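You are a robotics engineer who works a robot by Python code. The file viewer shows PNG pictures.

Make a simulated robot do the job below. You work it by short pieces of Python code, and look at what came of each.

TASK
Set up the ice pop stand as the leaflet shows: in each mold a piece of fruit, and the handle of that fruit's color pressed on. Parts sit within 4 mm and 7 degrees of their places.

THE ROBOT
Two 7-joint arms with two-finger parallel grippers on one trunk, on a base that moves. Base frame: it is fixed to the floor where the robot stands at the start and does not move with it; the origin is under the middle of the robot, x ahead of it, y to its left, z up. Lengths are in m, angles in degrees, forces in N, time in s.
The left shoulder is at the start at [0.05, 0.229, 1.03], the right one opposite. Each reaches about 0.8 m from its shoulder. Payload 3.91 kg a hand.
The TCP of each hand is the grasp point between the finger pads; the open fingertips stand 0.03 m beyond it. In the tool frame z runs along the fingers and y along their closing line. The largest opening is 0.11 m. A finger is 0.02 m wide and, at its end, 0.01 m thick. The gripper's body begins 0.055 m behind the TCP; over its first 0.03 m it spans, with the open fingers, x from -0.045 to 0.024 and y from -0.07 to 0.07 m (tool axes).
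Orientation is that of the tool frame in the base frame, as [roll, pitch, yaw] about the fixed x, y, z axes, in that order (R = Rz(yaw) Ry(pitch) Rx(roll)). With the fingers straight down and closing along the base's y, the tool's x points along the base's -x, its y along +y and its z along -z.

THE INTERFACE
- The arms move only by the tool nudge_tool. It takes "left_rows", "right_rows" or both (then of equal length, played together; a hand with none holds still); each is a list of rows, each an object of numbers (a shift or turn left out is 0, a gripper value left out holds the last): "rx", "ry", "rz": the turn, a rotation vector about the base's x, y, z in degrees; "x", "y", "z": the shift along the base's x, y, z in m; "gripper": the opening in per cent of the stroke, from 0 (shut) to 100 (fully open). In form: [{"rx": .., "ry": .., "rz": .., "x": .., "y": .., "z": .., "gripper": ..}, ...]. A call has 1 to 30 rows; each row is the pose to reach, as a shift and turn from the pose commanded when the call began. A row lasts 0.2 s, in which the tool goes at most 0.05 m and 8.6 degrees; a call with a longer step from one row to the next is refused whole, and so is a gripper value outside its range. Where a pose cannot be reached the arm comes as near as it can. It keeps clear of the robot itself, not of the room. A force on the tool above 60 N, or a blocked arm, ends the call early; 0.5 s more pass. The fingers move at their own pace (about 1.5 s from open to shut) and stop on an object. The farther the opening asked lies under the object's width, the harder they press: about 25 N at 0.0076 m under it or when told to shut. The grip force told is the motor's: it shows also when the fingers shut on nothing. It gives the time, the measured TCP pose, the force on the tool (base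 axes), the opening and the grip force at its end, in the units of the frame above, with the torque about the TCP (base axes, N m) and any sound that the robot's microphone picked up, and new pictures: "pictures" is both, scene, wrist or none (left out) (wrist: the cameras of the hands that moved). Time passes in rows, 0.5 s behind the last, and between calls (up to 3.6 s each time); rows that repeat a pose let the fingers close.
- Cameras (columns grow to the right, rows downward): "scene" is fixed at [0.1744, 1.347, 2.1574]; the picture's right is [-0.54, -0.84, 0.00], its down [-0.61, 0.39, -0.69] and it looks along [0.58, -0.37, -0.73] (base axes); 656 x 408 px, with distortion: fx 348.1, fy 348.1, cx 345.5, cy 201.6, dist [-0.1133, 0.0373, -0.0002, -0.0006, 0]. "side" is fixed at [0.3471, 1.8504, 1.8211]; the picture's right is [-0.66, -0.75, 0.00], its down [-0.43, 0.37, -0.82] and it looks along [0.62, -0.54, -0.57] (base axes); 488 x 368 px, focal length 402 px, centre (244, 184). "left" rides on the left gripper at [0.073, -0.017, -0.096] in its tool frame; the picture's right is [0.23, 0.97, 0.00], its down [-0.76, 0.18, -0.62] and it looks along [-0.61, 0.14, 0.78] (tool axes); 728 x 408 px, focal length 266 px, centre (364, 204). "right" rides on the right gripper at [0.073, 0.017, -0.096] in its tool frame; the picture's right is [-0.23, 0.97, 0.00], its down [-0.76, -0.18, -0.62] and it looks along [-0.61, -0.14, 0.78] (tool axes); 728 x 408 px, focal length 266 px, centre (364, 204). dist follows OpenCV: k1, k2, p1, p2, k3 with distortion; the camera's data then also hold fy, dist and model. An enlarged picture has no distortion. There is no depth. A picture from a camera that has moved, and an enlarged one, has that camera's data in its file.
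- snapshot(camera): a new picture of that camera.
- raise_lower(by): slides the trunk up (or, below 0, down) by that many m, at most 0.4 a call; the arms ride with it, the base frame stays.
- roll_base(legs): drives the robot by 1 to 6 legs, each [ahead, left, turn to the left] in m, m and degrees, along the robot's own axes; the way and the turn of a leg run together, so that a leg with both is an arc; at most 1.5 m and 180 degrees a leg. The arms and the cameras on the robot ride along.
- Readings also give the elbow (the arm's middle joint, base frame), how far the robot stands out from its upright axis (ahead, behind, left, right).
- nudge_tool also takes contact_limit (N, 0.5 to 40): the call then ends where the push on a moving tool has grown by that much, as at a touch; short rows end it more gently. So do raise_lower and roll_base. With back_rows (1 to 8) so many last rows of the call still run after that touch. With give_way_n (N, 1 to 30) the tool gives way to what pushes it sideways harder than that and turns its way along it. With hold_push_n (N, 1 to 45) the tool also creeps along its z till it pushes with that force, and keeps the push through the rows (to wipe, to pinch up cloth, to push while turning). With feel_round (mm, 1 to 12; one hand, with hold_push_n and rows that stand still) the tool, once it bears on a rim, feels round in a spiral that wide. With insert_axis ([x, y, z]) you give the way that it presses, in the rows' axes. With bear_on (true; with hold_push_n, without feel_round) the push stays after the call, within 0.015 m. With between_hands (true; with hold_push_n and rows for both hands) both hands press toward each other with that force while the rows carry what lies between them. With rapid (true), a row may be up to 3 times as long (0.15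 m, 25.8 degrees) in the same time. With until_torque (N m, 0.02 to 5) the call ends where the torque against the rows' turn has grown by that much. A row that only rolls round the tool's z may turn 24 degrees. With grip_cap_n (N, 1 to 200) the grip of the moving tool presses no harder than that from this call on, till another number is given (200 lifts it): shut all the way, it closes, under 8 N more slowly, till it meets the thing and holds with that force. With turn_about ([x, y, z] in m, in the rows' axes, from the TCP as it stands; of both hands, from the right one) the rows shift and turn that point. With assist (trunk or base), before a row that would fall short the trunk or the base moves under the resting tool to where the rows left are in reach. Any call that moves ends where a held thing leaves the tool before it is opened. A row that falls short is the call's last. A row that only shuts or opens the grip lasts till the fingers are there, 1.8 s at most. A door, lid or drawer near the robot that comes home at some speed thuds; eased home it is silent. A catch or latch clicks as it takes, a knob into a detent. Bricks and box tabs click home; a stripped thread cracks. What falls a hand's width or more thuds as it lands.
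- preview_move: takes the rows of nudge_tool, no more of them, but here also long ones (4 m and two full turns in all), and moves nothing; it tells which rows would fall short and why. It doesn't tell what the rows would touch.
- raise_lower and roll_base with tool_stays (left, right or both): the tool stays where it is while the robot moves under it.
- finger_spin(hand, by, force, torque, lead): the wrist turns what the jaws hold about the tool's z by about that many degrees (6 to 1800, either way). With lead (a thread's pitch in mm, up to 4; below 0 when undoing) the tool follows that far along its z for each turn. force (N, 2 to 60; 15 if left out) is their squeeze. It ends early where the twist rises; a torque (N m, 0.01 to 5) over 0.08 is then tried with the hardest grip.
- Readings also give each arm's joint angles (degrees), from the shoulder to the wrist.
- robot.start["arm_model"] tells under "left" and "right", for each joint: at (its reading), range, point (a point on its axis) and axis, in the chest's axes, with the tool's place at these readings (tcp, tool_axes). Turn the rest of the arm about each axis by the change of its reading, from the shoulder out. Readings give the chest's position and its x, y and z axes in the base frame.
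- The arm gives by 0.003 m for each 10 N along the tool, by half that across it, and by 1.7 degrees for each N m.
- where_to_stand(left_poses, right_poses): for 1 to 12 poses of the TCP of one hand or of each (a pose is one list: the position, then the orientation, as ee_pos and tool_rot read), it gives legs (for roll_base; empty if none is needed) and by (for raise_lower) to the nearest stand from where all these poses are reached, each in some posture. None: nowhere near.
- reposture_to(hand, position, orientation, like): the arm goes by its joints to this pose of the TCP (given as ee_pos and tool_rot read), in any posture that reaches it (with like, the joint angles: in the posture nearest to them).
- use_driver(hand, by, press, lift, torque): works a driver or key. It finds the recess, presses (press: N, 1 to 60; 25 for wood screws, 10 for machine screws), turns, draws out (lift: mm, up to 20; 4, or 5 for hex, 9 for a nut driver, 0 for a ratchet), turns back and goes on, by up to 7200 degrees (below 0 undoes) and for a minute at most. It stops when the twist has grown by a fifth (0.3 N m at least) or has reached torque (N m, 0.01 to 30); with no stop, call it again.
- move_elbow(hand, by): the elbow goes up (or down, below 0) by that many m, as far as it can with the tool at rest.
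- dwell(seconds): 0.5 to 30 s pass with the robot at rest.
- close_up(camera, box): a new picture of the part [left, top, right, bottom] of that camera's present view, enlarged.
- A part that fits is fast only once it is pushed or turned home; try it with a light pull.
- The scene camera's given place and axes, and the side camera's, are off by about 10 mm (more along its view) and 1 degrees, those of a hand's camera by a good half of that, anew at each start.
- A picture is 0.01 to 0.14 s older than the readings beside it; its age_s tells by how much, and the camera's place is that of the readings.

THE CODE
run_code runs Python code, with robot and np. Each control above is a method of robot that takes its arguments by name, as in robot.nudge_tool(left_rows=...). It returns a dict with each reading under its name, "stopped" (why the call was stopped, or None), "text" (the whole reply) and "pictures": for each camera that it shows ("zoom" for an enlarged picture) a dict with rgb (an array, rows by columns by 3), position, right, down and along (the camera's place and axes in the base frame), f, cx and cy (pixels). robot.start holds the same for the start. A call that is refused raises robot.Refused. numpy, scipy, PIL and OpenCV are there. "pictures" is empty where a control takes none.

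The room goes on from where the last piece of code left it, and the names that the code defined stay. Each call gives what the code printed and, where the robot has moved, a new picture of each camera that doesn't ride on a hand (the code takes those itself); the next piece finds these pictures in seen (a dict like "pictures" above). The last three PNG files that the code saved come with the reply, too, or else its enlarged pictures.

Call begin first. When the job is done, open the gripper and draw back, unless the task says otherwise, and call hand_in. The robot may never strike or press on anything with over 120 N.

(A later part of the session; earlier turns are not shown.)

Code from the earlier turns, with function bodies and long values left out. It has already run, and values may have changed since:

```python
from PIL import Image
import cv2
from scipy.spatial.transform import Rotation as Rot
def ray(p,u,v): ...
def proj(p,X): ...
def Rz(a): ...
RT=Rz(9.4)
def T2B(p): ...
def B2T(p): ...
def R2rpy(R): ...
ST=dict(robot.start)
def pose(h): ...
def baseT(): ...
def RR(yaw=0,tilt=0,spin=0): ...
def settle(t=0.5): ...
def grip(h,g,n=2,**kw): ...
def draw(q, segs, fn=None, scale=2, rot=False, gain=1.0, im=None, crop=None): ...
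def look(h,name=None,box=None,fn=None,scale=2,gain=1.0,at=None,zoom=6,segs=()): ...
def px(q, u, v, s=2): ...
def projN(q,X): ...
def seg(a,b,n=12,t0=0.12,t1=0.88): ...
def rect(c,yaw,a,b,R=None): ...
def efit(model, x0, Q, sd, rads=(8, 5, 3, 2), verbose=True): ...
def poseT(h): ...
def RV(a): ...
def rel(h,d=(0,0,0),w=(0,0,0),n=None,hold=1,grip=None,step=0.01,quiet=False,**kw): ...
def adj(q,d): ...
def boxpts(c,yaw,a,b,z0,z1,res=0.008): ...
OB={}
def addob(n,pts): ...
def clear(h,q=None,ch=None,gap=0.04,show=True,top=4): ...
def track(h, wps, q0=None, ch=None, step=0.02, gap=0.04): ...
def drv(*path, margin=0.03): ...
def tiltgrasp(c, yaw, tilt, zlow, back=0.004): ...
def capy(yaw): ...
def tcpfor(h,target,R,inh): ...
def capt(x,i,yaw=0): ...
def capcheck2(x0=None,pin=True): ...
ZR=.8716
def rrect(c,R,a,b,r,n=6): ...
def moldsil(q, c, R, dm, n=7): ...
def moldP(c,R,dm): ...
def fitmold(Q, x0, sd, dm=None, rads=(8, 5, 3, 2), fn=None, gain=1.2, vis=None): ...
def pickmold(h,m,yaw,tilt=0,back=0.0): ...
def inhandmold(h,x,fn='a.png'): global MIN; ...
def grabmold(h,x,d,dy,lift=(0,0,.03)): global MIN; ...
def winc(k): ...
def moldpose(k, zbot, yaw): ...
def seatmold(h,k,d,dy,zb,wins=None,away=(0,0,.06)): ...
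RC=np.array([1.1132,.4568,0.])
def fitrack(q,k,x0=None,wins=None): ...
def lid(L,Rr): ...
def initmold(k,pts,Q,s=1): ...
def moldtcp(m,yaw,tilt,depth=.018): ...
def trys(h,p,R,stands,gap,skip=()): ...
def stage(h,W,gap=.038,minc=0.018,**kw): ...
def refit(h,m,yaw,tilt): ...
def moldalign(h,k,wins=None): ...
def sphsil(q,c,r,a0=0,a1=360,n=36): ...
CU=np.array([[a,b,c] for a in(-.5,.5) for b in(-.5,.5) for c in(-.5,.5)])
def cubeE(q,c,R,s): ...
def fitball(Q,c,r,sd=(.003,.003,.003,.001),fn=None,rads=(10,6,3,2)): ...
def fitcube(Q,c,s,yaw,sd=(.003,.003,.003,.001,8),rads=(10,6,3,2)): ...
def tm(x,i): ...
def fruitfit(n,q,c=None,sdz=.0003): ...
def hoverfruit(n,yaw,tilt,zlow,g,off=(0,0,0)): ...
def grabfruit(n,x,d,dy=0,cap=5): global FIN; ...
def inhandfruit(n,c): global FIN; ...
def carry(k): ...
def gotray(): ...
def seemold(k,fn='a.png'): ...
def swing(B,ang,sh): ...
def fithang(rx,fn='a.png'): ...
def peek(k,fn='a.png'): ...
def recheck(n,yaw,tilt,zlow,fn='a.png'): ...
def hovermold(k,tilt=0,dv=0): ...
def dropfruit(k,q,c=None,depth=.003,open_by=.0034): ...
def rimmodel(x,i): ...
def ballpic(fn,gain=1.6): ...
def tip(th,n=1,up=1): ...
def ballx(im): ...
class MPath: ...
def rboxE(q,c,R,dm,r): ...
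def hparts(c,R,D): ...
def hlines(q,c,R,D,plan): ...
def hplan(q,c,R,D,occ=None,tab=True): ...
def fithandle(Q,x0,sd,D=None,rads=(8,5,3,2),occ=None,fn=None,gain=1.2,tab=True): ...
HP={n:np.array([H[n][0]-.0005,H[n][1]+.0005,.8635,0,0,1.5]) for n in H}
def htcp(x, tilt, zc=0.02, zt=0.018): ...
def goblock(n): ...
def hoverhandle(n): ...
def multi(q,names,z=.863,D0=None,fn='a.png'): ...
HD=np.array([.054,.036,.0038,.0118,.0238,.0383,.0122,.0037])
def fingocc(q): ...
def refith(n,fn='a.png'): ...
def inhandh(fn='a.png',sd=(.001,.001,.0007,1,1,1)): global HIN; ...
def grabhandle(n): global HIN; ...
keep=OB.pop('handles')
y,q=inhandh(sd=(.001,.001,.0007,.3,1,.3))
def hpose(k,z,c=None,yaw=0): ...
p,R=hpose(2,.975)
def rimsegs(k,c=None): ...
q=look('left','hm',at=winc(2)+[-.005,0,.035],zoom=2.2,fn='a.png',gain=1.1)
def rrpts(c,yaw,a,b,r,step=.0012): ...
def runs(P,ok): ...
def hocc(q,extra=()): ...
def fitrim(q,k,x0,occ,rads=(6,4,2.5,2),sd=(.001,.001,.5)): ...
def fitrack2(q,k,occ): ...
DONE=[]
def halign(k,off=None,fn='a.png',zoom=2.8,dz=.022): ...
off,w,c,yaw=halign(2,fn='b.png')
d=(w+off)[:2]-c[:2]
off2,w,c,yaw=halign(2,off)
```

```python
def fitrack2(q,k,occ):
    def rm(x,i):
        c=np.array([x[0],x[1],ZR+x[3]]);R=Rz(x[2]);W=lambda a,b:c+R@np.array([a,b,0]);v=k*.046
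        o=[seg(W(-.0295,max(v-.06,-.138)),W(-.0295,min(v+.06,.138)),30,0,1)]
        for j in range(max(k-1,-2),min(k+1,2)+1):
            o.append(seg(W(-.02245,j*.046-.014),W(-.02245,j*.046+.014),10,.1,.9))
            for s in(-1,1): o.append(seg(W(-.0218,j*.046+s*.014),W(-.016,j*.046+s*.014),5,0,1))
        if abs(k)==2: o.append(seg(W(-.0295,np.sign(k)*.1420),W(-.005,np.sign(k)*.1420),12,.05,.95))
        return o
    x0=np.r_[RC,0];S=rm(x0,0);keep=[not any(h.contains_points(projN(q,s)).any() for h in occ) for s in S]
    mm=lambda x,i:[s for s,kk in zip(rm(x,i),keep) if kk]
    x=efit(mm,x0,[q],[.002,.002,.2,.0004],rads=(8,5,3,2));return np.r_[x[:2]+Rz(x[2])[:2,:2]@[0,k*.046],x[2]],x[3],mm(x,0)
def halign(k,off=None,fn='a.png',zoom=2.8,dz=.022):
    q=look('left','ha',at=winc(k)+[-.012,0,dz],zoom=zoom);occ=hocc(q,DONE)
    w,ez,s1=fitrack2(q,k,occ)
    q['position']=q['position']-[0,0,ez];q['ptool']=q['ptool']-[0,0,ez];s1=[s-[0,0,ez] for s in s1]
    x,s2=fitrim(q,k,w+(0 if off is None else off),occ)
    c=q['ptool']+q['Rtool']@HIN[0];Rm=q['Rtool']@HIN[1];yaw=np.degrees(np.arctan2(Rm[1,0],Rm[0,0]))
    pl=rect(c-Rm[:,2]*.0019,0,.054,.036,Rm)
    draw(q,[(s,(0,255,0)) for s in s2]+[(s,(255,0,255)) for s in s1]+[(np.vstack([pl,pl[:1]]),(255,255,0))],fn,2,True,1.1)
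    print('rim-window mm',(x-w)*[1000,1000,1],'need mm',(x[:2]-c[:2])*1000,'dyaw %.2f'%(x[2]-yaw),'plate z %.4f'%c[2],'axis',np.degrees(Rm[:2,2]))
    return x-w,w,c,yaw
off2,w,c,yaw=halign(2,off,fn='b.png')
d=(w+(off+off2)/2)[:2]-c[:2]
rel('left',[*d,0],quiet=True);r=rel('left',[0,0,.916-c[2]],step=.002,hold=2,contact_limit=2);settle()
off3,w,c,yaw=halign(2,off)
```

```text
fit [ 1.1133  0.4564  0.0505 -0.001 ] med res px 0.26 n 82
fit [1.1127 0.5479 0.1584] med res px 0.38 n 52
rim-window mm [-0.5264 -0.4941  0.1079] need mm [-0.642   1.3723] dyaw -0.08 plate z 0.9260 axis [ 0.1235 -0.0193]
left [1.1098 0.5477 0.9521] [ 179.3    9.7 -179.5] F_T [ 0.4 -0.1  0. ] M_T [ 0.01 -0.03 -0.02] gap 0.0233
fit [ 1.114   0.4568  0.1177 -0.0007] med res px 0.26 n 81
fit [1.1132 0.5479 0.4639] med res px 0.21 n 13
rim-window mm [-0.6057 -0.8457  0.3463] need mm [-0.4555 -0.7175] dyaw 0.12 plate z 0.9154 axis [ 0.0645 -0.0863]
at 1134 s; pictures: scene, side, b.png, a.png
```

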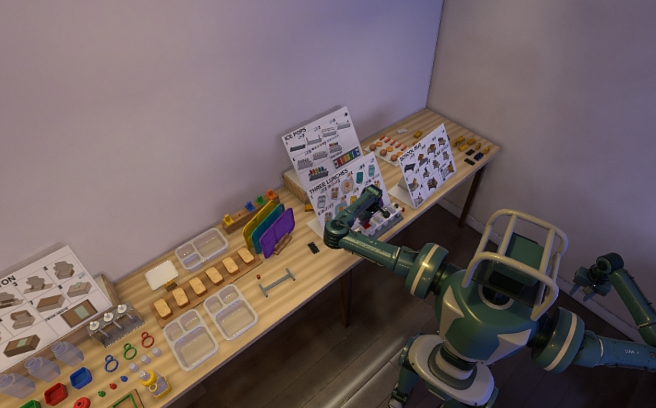

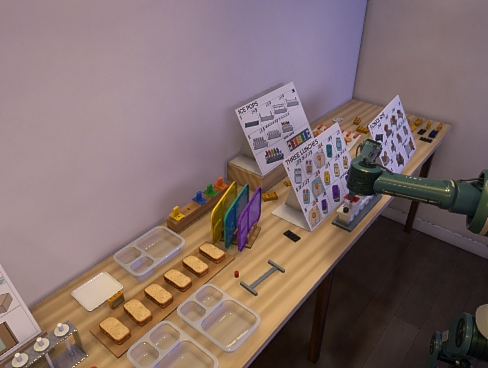

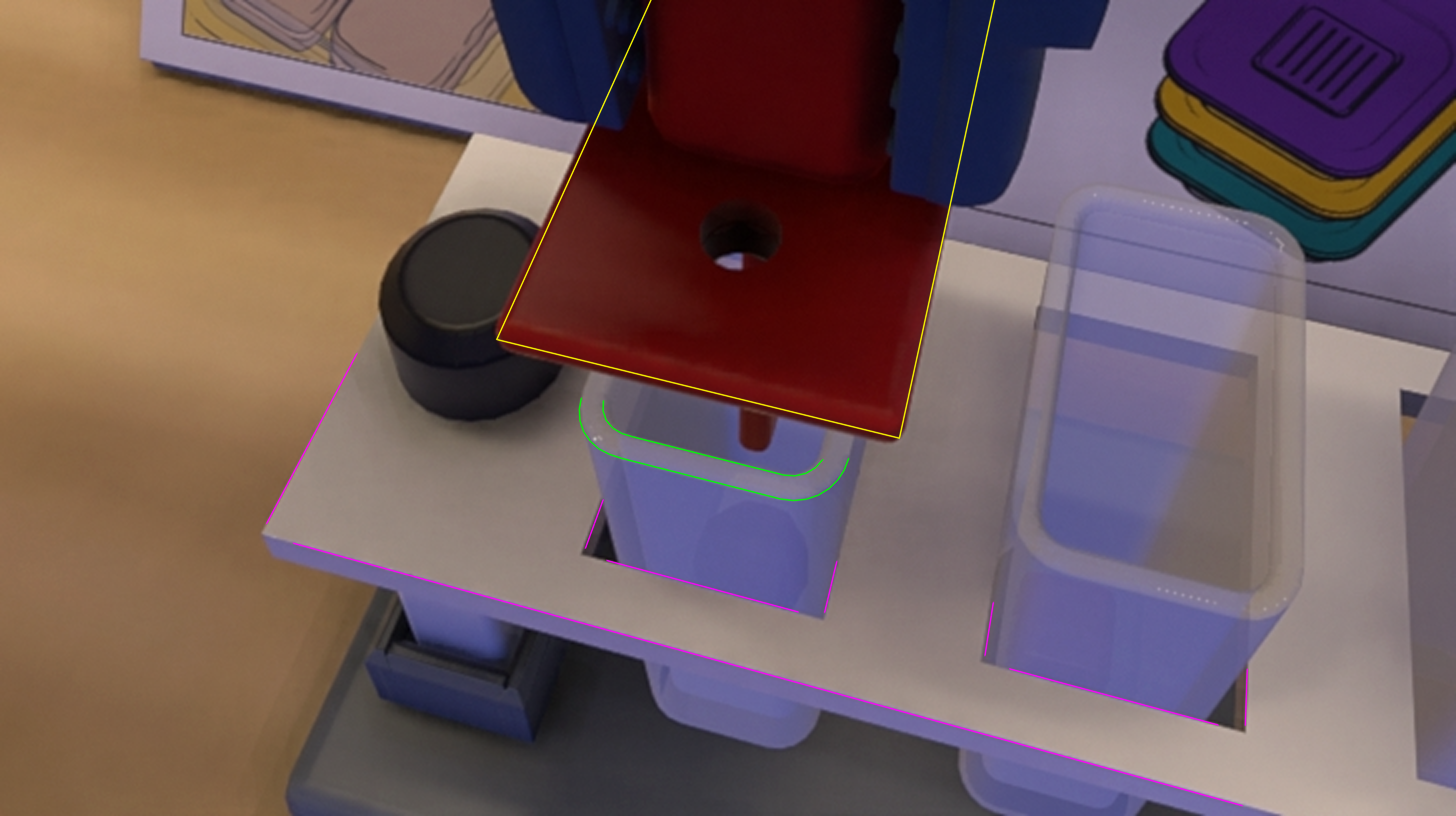

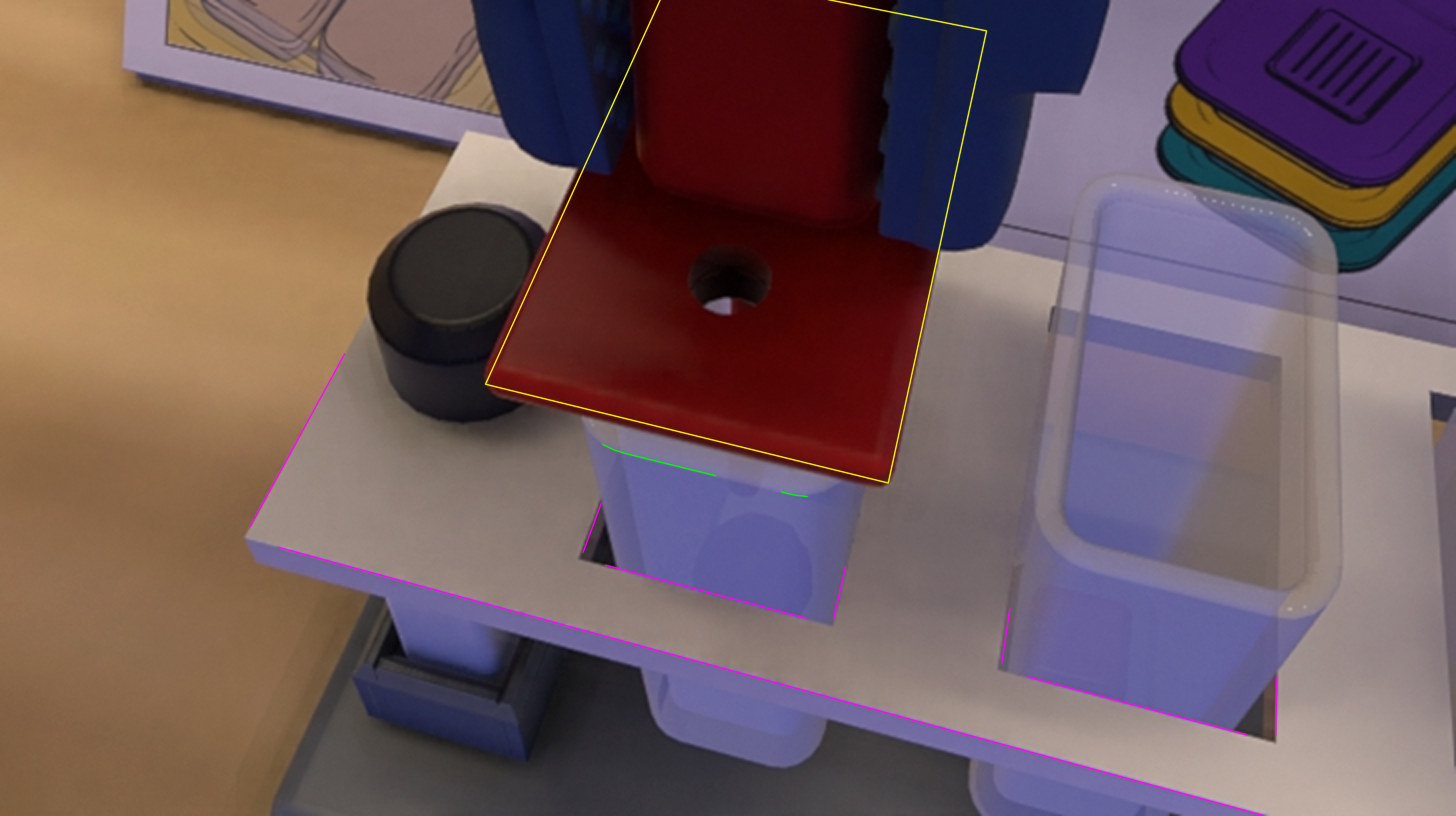

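```python
d=(w+(off+off2)/2)[:2]-c[:2];print(d)
r=rel('left',[*d,0],quiet=True)
r=rel('left',[0,0,.900-c[2]],step=.001,hold=1,contact_limit=3);print(r['text'][:300]);settle()
def hstate(k,off,fn='a.png'):
    q=look('left','ha',at=winc(k)+[-.012,0,.022],zoom=2.8);occ=hocc(q,DONE)
    w,ez,s1=fitrack2(q,k,occ);c=q['ptool']+q['Rtool']@HIN[0]-[0,0,ez];Rm=q['Rtool']@HIN[1]
    pl=rect(c+[0,0,ez]-Rm[:,2]*.0019,0,.054,.036,Rm)
    draw(q,[(s,(255,0,255)) for s in s1]+[(np.vstack([pl,pl[:1]]),(255,255,0))],fn,2,True,1.1)
    print('need mm',((w+off)[:2]-c[:2])*1000,'plate z %.4f'%c[2],'F',np.round(B2T(ST['left_ft_force']),1),'M',np.round(B2T(ST['left_ft_torque']),3));return (w+off)[:2]-c[:2],c[2]
d,z=hstate(2,(off+off2)/2)
```

```text
[-0.0004 -0.0004]
STOPPED: stopped in row 16 (left hand): the force on the tool changed by as much as was asked; the commanded pose now lies on the row's line, as far along as the tool got
left [1.1098 0.5472 0.9396] [ 179.4    9.7 -179.5] F_T [0.1 0.1 1. ] M_T [-0.01 -0.03  0.  ] gap 0.0233
clock: 1138.4
left_ee_pos: [1.0055, 0.7211, 0.9396]
left_tool_rot: [179.4, 9.7, -170.1]
left_ft_force: [0.1, 0.1, 1.0]
left_ft_torque: [-0.01, -0.03, 0.0]
left_finger_gap: 0.0233
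left_grasp_force: 18.8
left_joint angles: [73.1, 103.8, -87.1, 102.4, 81.0, -74.4, 78.4]
left_elbow: [0.8348, 0.9698, 1.1
fit [ 1.113   0.4567  0.2447 -0.0002] med res px 0.26 n 76
need mm [-1.3088 -0.1026] plate z 0.9027 F [-0.1  0.4 -0.4] M [ 0.015 -0.033  0.02 ]
at 1139 s; pictures: scene, side, a.png
```

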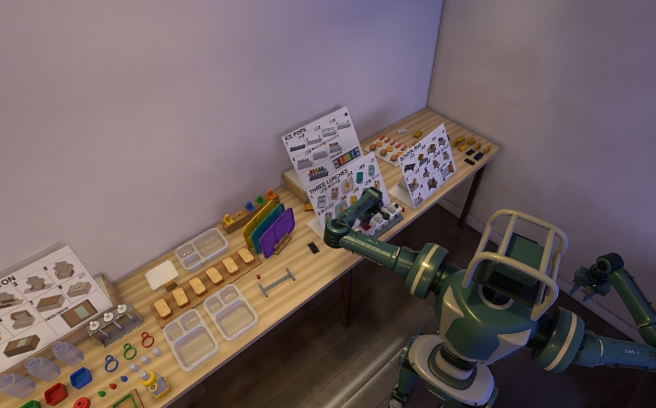

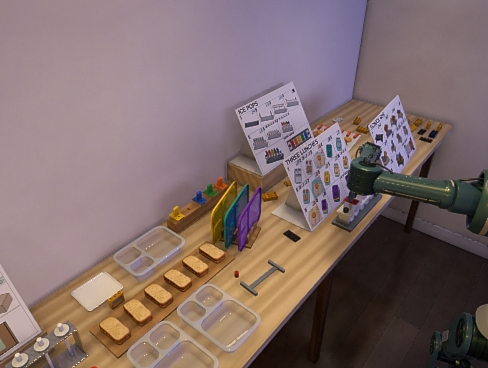

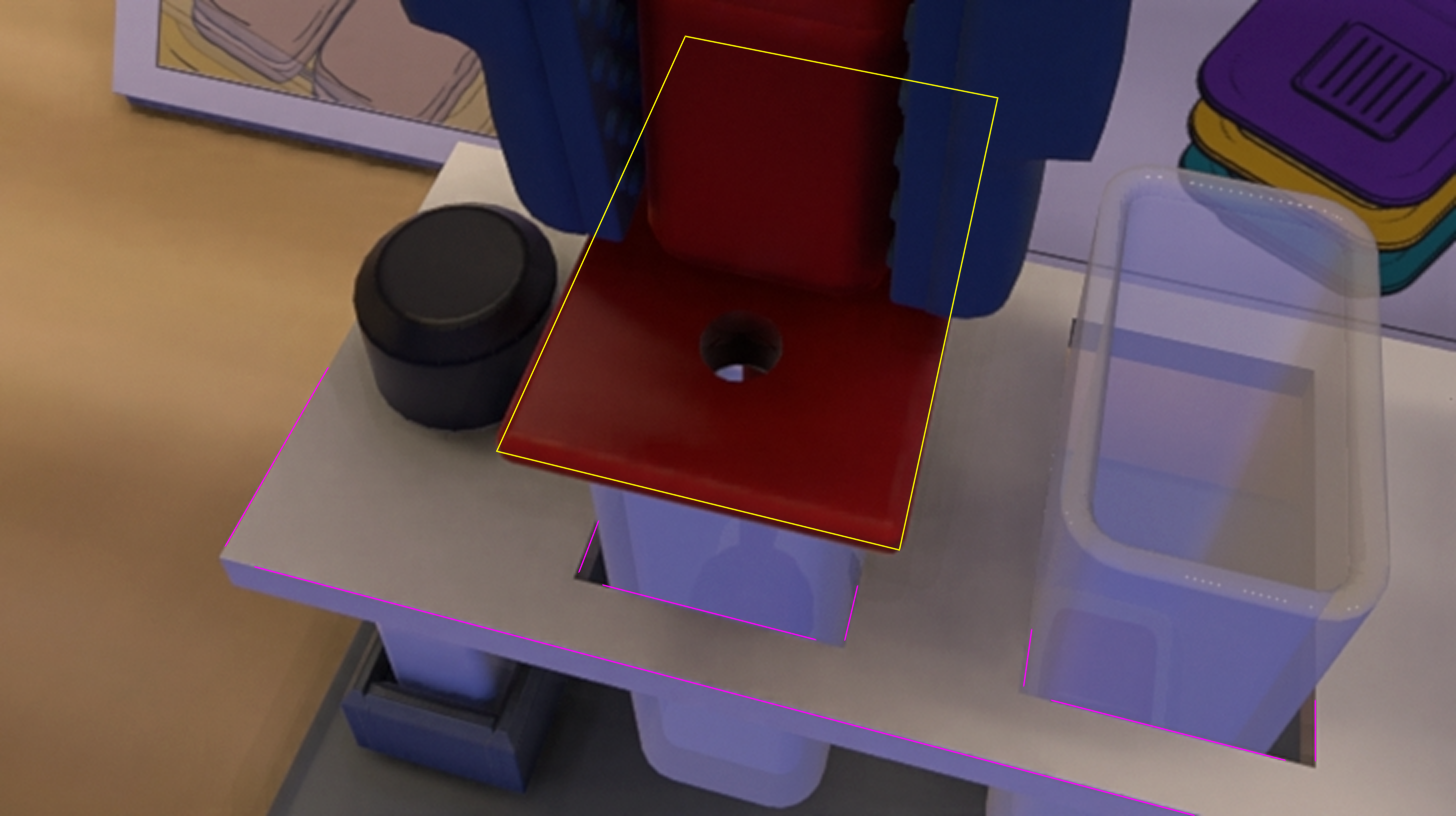

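```python
rel('left',[-.0005,0,0],quiet=True)
r=rel('left',[0,0,-.010],step=.0006,hold=2,contact_limit=18);print(r['text'])
settle();d,z=hstate(2,(off+off2)/2)
```

```text
STOPPED: stopped in row 18 (left hand): the force on the tool changed by as much as was asked; the commanded pose now lies on the row's line, as far along as the tool got
left [1.1085 0.5472 0.9392] [ 179.5   10.2 -179.4] F_T [-0.1  0.9  3.4] M_T [ 0.    0.02 -0.03] gap 0.0233
clock: 1143.5
left_ee_pos: [1.0042, 0.7209, 0.9392]
left_tool_rot: [179.5, 10.2, -170.0]
left_ft_force: [-0.2, 0.9, 3.4]
left_ft_torque: [0.0, 0.02, -0.03]
left_finger_gap: 0.0233
left_grasp_force: 19.3
left_joint angles: [72.7, 103.9, -86.9, 102.8, 80.6, -74.1, 79.0]
left_elbow: [0.8367, 0.9721, 1.1976]
right_ee_pos: [0.2213, 0.2986, 1.0398]
right_tool_rot: [-179.9, 0.1, 112.3]
right_ft_force: [0.0, -0.1, -0.6]
right_ft_torque: [0.04, -0.03, 0.03]
right_finger_gap: 0.0391
right_grasp_force: 0.0
right_joint angles: [77.7, 67.5, -66.2, 120.1, 92.0, -103.1, 52.2]
right_elbow: [-0.0537, 0.3972, 1.159]
left joints allow a turn about the tool's z of: [250.0, -90.0]
trunk travel left (down, up): [-0.402, 0.101]
robot x, y, heading: [0.3444, 0.7666, -67.7]
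stands out: [0.428, 0.295, 0.63, 0.577]
chest position: [0.3428, 0.7621, 1.1815]
chest axes: [[0.3857, -0.9226, 0.0002], [0.9226, 0.3857, 0.0004], [-0.0005, 0.0001, 1.0]]
stops so far: 2
stopped in row 18 (left hand): the force on the tool changed by as much as was asked; the commanded pose now lies on the row's line, as far along as the tool got
fit [ 1.1131  0.4561  0.383  -0.    ] med res px 0.24 n 76
need mm [-1.2392  0.0489] plate z 0.9025 F [-1.1  0.3  4.4] M [0.043 0.013 0.04 ]
at 1144 s; pictures: scene, side, a.png
```

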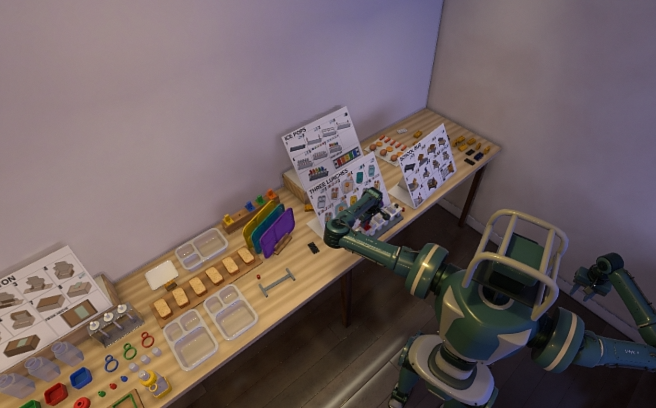

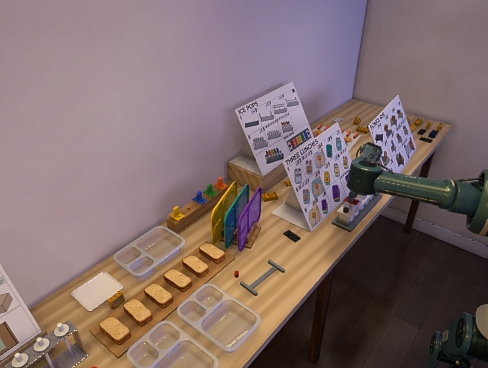

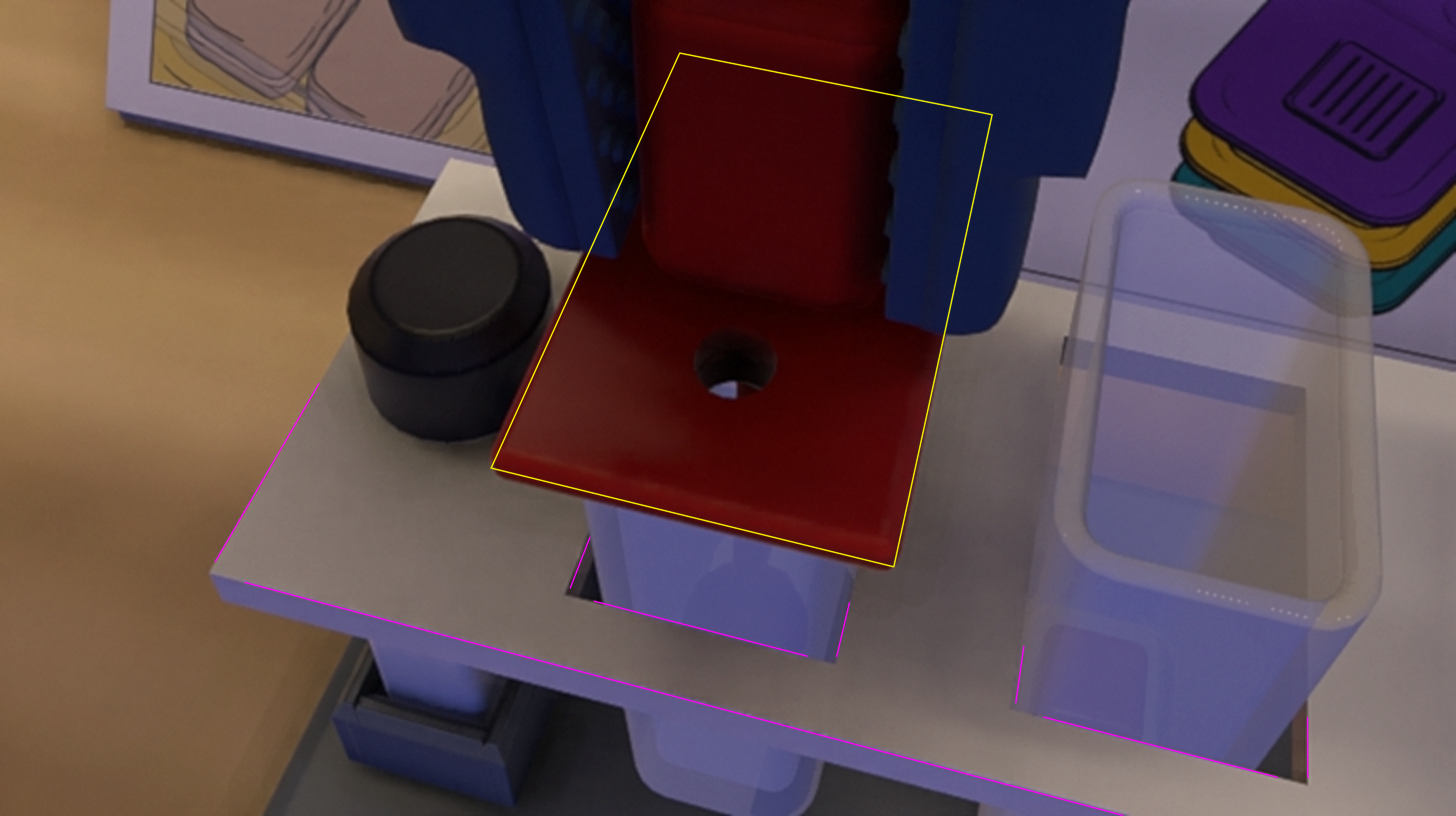

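```python
def pulltest(k,fn='a.png',up=.005):
    p,R=poseT('left');at=p+R@HIN[0]+[-.012,0,-.035]
    qa=look('left',at=at,zoom=3)
    r=rel('left',[0,0,up],step=.0007,hold=2,contact_limit=9);settle()
    p2,R=poseT('left');qb=look('left',at=at+p2-p,zoom=3)
    Image.fromarray(np.hstack([draw(qq,[],None,1,True,1.4) for qq in(qa,qb)])).save(fn);return qa,qb
qa,qb=pulltest(2)
r=robot.snapshot(camera='side');s=r['pictures']['side'];u,v=proj(s,T2B(winc(2)))
r=robot.close_up(camera='side',box=[int(u-40),int(v-30),int(u+40),int(v+30)]);Image.fromarray(cv2.resize(r['pictures']['zoom']['rgb'],None,fx=2,fy=2,interpolation=cv2.INTER_CUBIC)).save('b.png')
```

```text
left [1.1081 0.549  0.9415] [ 179.5   10.2 -179.4] F_T [-1.1  0.5 -0.7] M_T [-0.01  0.    0.  ] gap 0.0233
at 1147 s; pictures: scene, side, a.png, b.png
```

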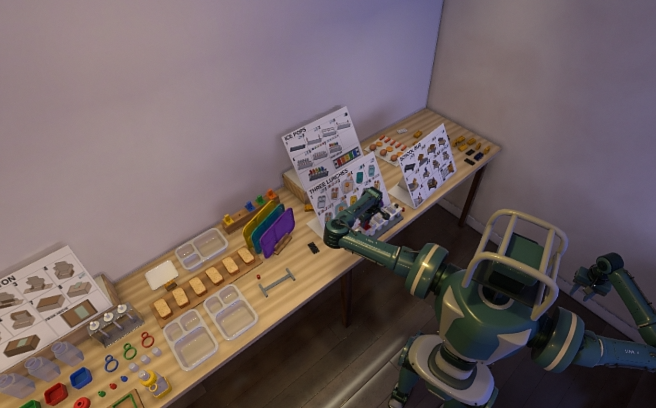

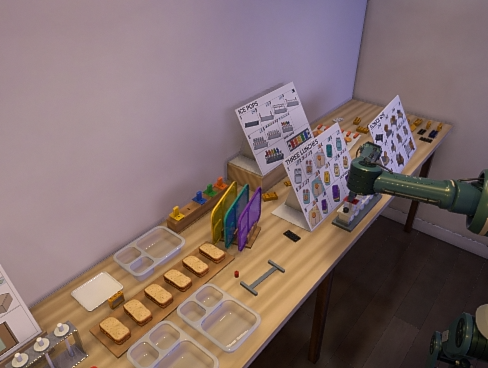

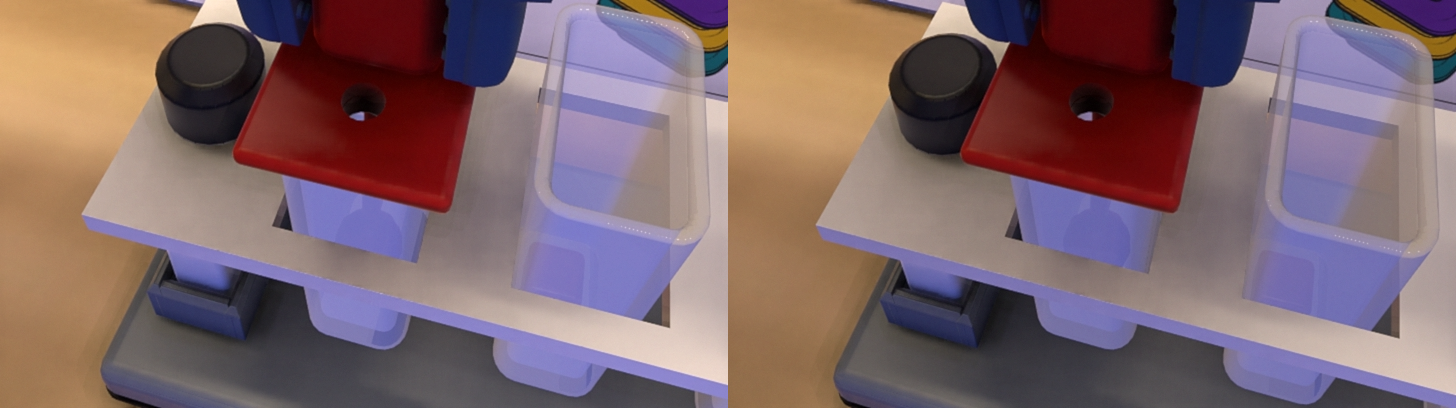

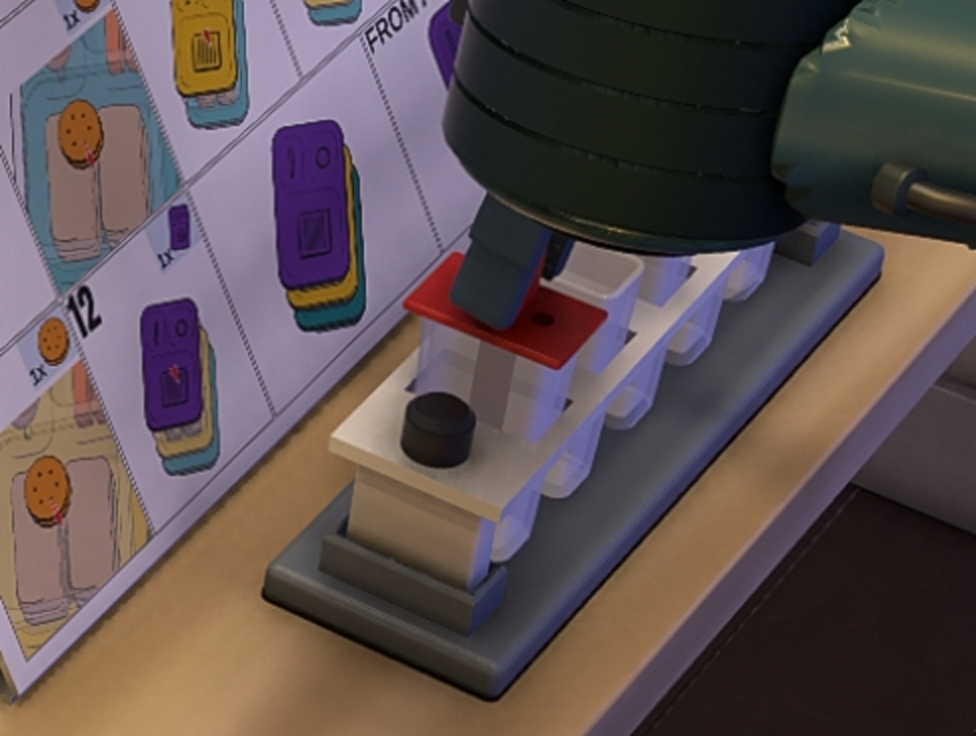

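```python
def setdown(k,off):
    d,z=hstate(k,off,None);d=np.clip(d*[.5,1],-.0012,.0012)
    rel('left',[*d,0],quiet=True)
    r=rel('left',[0,0,-.008],step=.0007,hold=1,contact_limit=4);assert r['stopped']
    grip('left',30,n=3);rel('left',[0,0,.05],step=.008);settle()
def seated(k,fn='a.png'):
    q=look('left','hz',at=winc(k)+[-.005,0,.03],zoom=2.4)
    pl=[MPath(projN(q,np.r_[winc(j)[:2],.902]+CU*[.057,.039,.006])) for j in set(DONE+[k])]
    w,ez,s1=fitrack2(q,k,pl+fingocc(q));q['position']=q['position']-[0,0,ez];q['ptool']=q['ptool']-[0,0,ez]
    x=fithandle([q],[w[0],w[1],.904,0,0,w[2]],[.001,.001,.0007,1,1,1],HD,rads=(8,5,3,2),occ=fingocc(q),fn=fn,gain=1.3)
    print('handle - window mm',np.round((x[:2]-w[:2])*1000,1),'z %.4f'%x[2],'tilt',np.round(x[3:5],1),'yaw %.1f'%(x[5]-w[2]))
setdown(2,np.zeros(3));seated(2);DONE.append(2)
```

```text
fit [ 1.1118  0.4574  0.3172 -0.0001] med res px 0.23 n 74
need mm [-1.2805 -0.2849] plate z 0.9052 F [-0.2  0.3  0.6] M [0.002 0.01  0.02 ]
STOPPED: stopped in row 10 (left hand): the force on the tool changed by as much as was asked; the commanded pose now lies on the row's line, as far along as the tool got
left [1.1083 0.5474 0.939 ] [ 179.5   10.2 -179.4] F_T [ 0.8 -0.  -0.3] M_T [-0.   -0.02  0.  ] gap 0.0233
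left gap 0.0333 gf 0.0 F [0.7, 0.4, -0.4]
left [1.1078 0.5453 0.9898] [ 179.5   10.2 -179.4] F_T [ 0.5 -0.2  0.4] M_T [ 0.01  0.01 -0.02] gap 0.0333
fit [ 1.1125  0.4561  0.4488 -0.0003] med res px 0.25 n 72
fit [ 1.1123  0.5486  0.9024  0.2678 -0.0597  0.7472] med res px 0.19 n 105
handle - window mm [0.6 0.4] z 0.9024 tilt [ 0.3 -0.1] yaw 0.3
at 1153 s; pictures: scene, side, a.png
```

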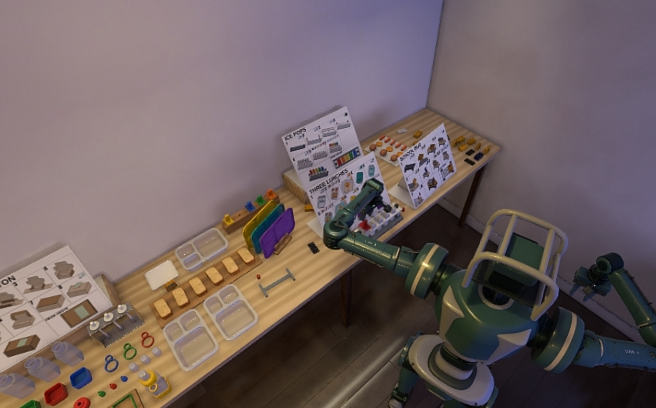

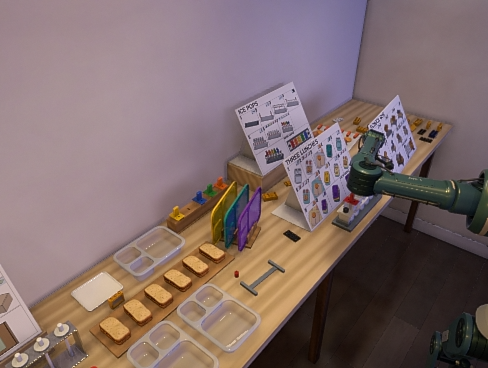

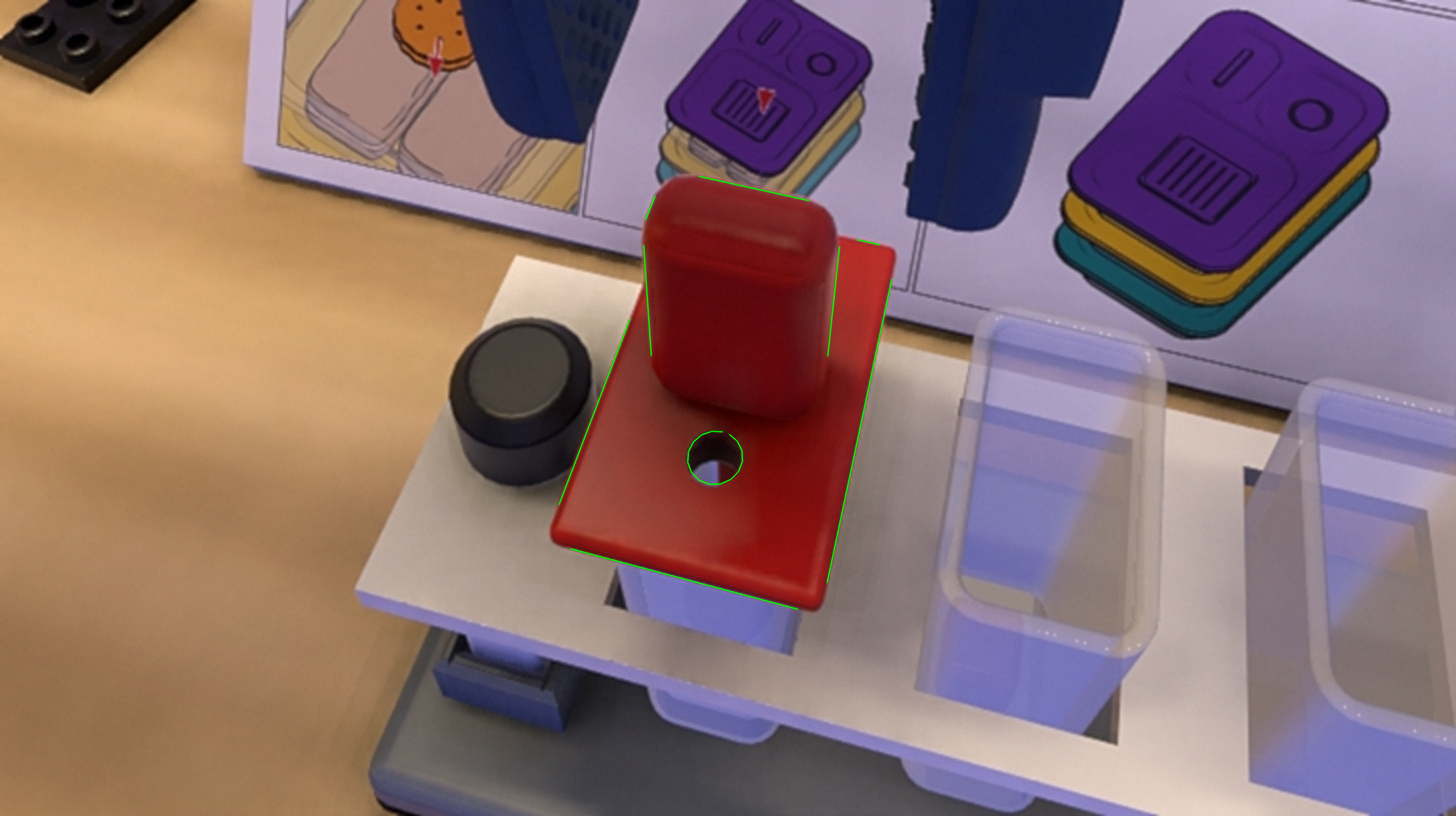

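```python
RC=np.array([1.1128,.4565,.3])
addob('handles',np.vstack([boxpts((1.611,.87),1.5,.056,.32,.803,.864)]+[boxpts(HP[n][:2],1.5,.012,.024,.864,.901,.004) for n in HP if n!='red']))
def goblock(n):
    b,hd=baseT();p,_=poseT('left');v=max(HP[n][1]+.02,.79)
    stage('left',[((1.11,p[1],1.06),RR(0,10)),((b[0]+.665,b[1]-.0,1.105),RR(0,10))],gap=.036,grip=32)
    drv((0.466,v,-77),(0.772,v,-77))
goblock('orange');hoverhandle('orange');x,d,dy=refith('orange');look('left',fn='b.png');
```

```text
left clear [(0.125, 'stand', 'finger'), (0.168, 'lunch', 'finger'), (0.268, 'bus', 'hand'), (0.323, 'lids', 'finger')]
   q [77.1, 105.0, -68.5, 102.1, 85.6, -95.5, 73.7] z 1.1816
left T [1.1297 0.6975 1.1018] rpyT [-180.     9.9 -179.8] F [0.1, 0.1, 0.4] gap 0.0353 gf 0.0 q [84.0, 126.4, -69.3, 102.7, 89.0, -98.8, 53.1] elbT [0.9135 0.9215 1.2118]
   err mm 4.1 deg 0.2
left clear [(0.171, 'lunch', 'finger'), (0.185, 'stand', 'finger'), (0.263, 'lids', 'finger'), (0.391, 'ice', 'finger')]
   q [84.0, 126.4, -69.3, 102.7, 89.0, -98.8, 53.1] z 1.1877
drive worst (0.055, 'lunch', 'finger', 'left')
baseT (array([0.4645, 0.7827]), -76.60000000000001) stands [0.429, 0.295, 0.686, 0.576] chest z 1.1863
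baseT (array([0.7724, 0.793 ]), -77.0) stands [0.428, 0.295, 0.686, 0.577] chest z 1.1876
 track left err 0.0 worst (0.024, 'handles', 'finger') end q [ 70.  92. -85.  41.  98. -74.  27.] elbow [1.3087 0.8539 1.186 ] end [(0.024, 'handles', 'finger'), (0.04, 'wallB', 'hand'), (0.058, 'ice', 'hand')]
left clear [(0.069, 'ice', 'hand'), (0.086, 'wallB', 'hand'), (0.102, 'lids', 'finger'), (0.143, 'handles', 'finger')]
   q [77.8, 103.2, -68.0, 63.7, 81.9, -92.5, 37.1] z 1.1876
left clear [(0.041, 'wallB', 'hand'), (0.058, 'ice', 'hand'), (0.078, 'handles', 'finger'), (0.108, 'lids', 'finger')]
   q [74.7, 93.5, -74.2, 43.0, 86.5, -83.7, 28.1] z 1.1876
left clear [(0.025, 'handles', 'finger'), (0.039, 'wallB', 'hand'), (0.058, 'ice', 'hand'), (0.08, 'lids', 'hand')]
   q [68.3, 91.3, -82.2, 40.0, 97.2, -74.5, 26.9] z 1.1876
fit [ 1.6141  0.7452  0.8628 -0.0039 -0.0065  1.4025] med res px 0.22 n 109
shift [-0.0017 -0.0003 -0.0544] dyaw 0.02872584436613579 [ 179.8    7.8 -178.6]
at 1166 s; pictures: scene, side, a.png, b.png
```

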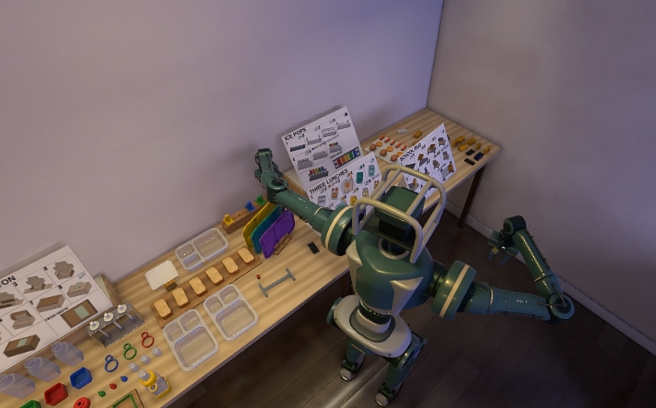

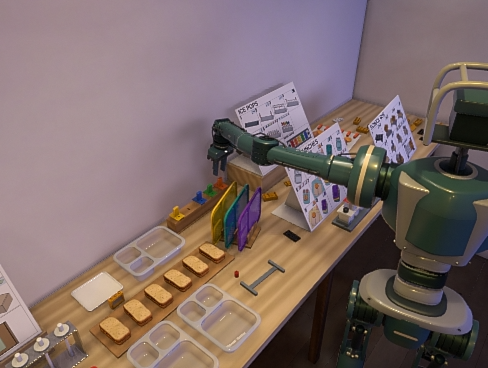

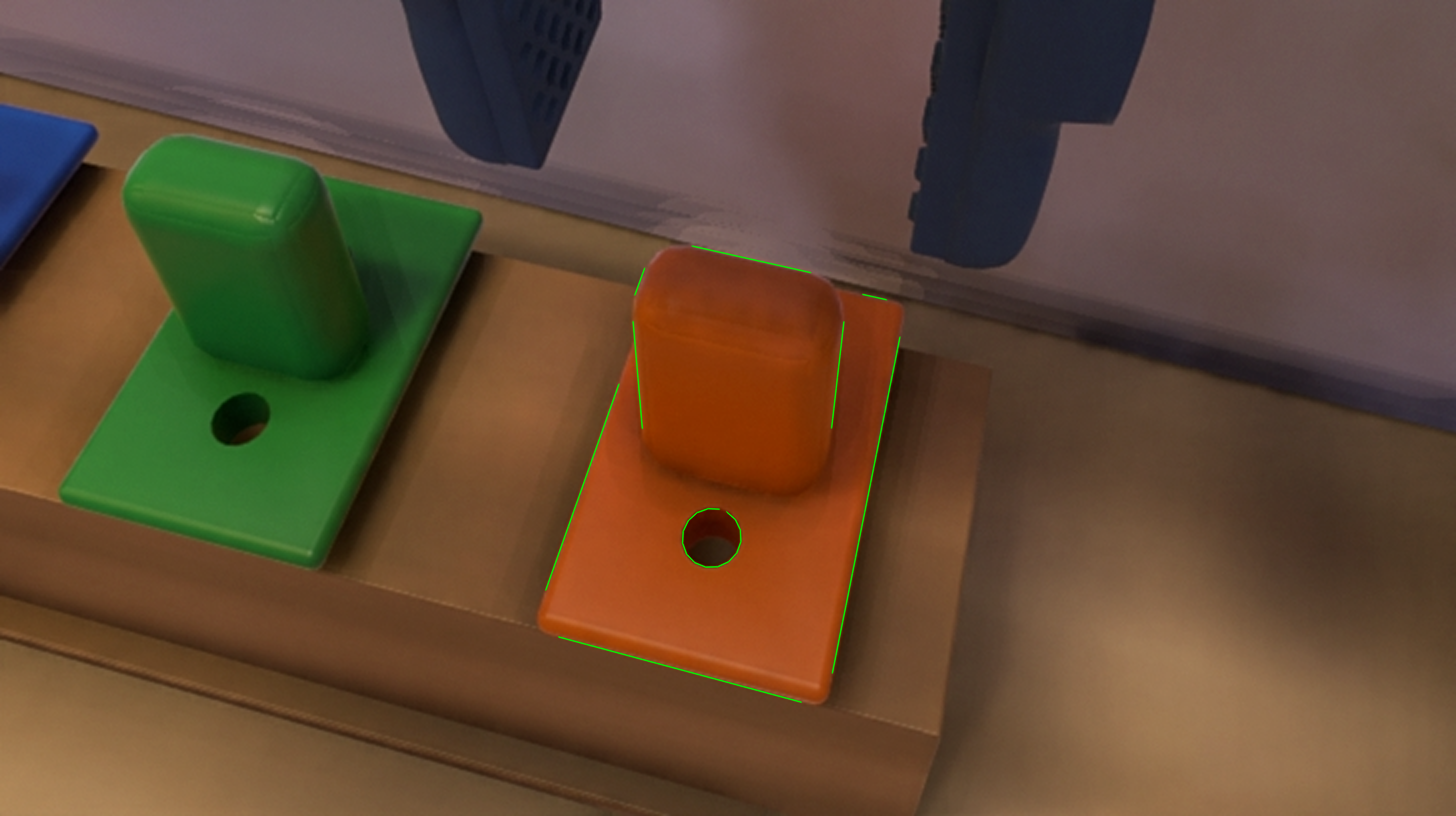

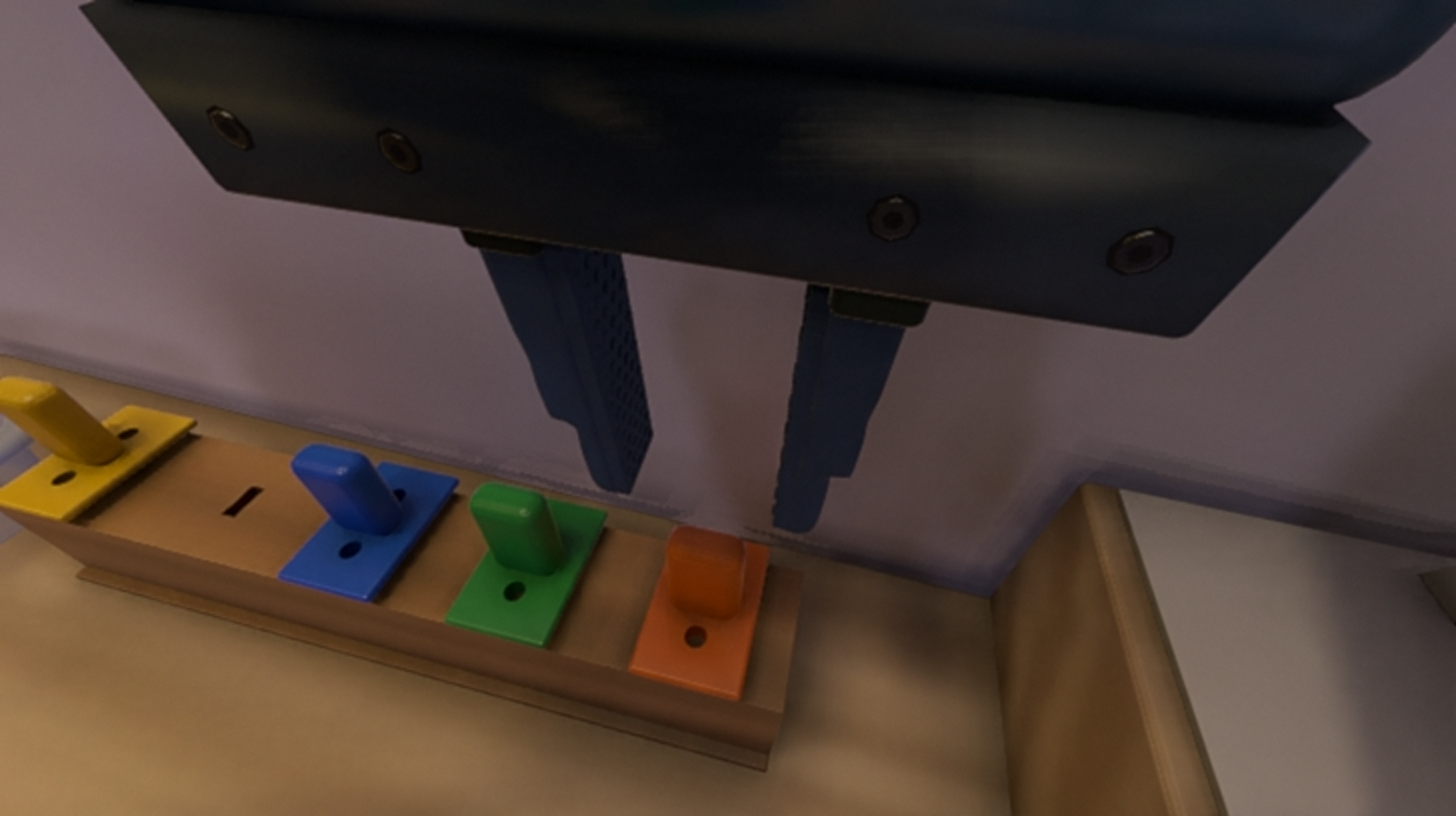

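```python
def lifthandle():
    r=rel('left',[-.0005,0,.03],step=.004,hold=1,contact_limit=4);assert not r['stopped']
    r=rel('left',[0,0,.045],step=.005,hold=1,contact_limit=4);settle()
    return inhandh(sd=(.001,.001,.0007,.3,1,.3))
def inhandh(fn='a.png',sd=(.001,.001,.0007,.3,1,.3)):
    global HIN
    p,R=poseT('left');q=look('left','hi',at=p+R@HIN[0]+[0,0,0],zoom=2.3)
    Rm=q['Rtool']@HIN[1];yaw=np.degrees(np.arctan2(Rm[1,0],Rm[0,0]));rv=np.degrees(Rot.from_matrix(Rm@Rz(yaw).T).as_rotvec())
    y=fithandle([q],[*(q['ptool']+q['Rtool']@HIN[0]),rv[0],rv[1],yaw],sd,HD,rads=(8,5,3,2),occ=fingocc(q),fn=fn)
    Rm=RV([y[3],y[4],0])@Rz(y[5]);HIN=(q['Rtool'].T@(y[:3]-q['ptool']),q['Rtool'].T@Rm);print('in hand',HIN[0],np.round(R2rpy(HIN[1]),1));return y,q
r=grabhandle('orange');clear('left',gap=.024);assert not r['stopped'];y,q=lifthandle()
```

```text
fit [ 1.6141  0.7452  0.8628 -0.0037 -0.0066  1.4147] med res px 0.21 n 109
shift [-0.0017 -0.0003 -0.0544] dyaw 0.0409277130929695 [ 179.8    7.8 -178.6]
left [1.6121 0.7468 0.9261] [ 179.8    7.8 -178.6] F_T [-0.9 -0.1  1. ] M_T [0.   0.02 0.02] gap 0.0353
fit [ 1.6148  0.7449  0.8631  0.0003 -0.0047  1.3973] med res px 0.31 n 101
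shift [ 0.0007 -0.0018 -0.0255] dyaw 0.015515557413891656 [ 179.8    7.8 -178.6]
left [1.6134 0.7437 0.9005] [ 179.7    8.  -178.5] F_T [-1.1 -0.9 -0.4] M_T [ 0.02 -0.   -0.04] gap 0.0353
left gap 0.0234 gf 19.2 F [-0.6, 0.0, -0.2]
left [1.6119 0.7444 0.9128] [ 179.7    8.  -178.4] F_T [-0.4  0.4 -0.8] M_T [-0.01 -0.02  0.01] gap 0.0234
fit [ 1.6148  0.7448  0.876  -0.3931 -2.3249  1.2794] med res px 0.03 n 59
in hand [ 0.0025 -0.0001  0.0359] [ 179.3   -5.6 -179.7]
left clear [(-0.005, 'handles', 'finger'), (0.04, 'wallB', 'hand'), (0.052, 'lids', 'hand'), (0.064, 'ice', 'hand')]
left [1.6125 0.7427 0.9425] [ 179.7    8.  -178.4] F_T [-0.4 -0.2  0.3] M_T [ 0.04 -0.03 -0.03] gap 0.0234
left [1.6133 0.744  0.9865] [ 179.9    7.9 -178.4] F_T [ 0.1  0.4 -0.7] M_T [-0.01 -0.02 -0.02] gap 0.0234
fit [ 1.6158  0.7441  0.949  -0.5332 -1.0286  1.585 ] med res px 0.24 n 59
in hand [0.0019 0.0002 0.0374] [179.4  -6.8 179.9]
at 1179 s; pictures: scene, side, b.png, a.png
```

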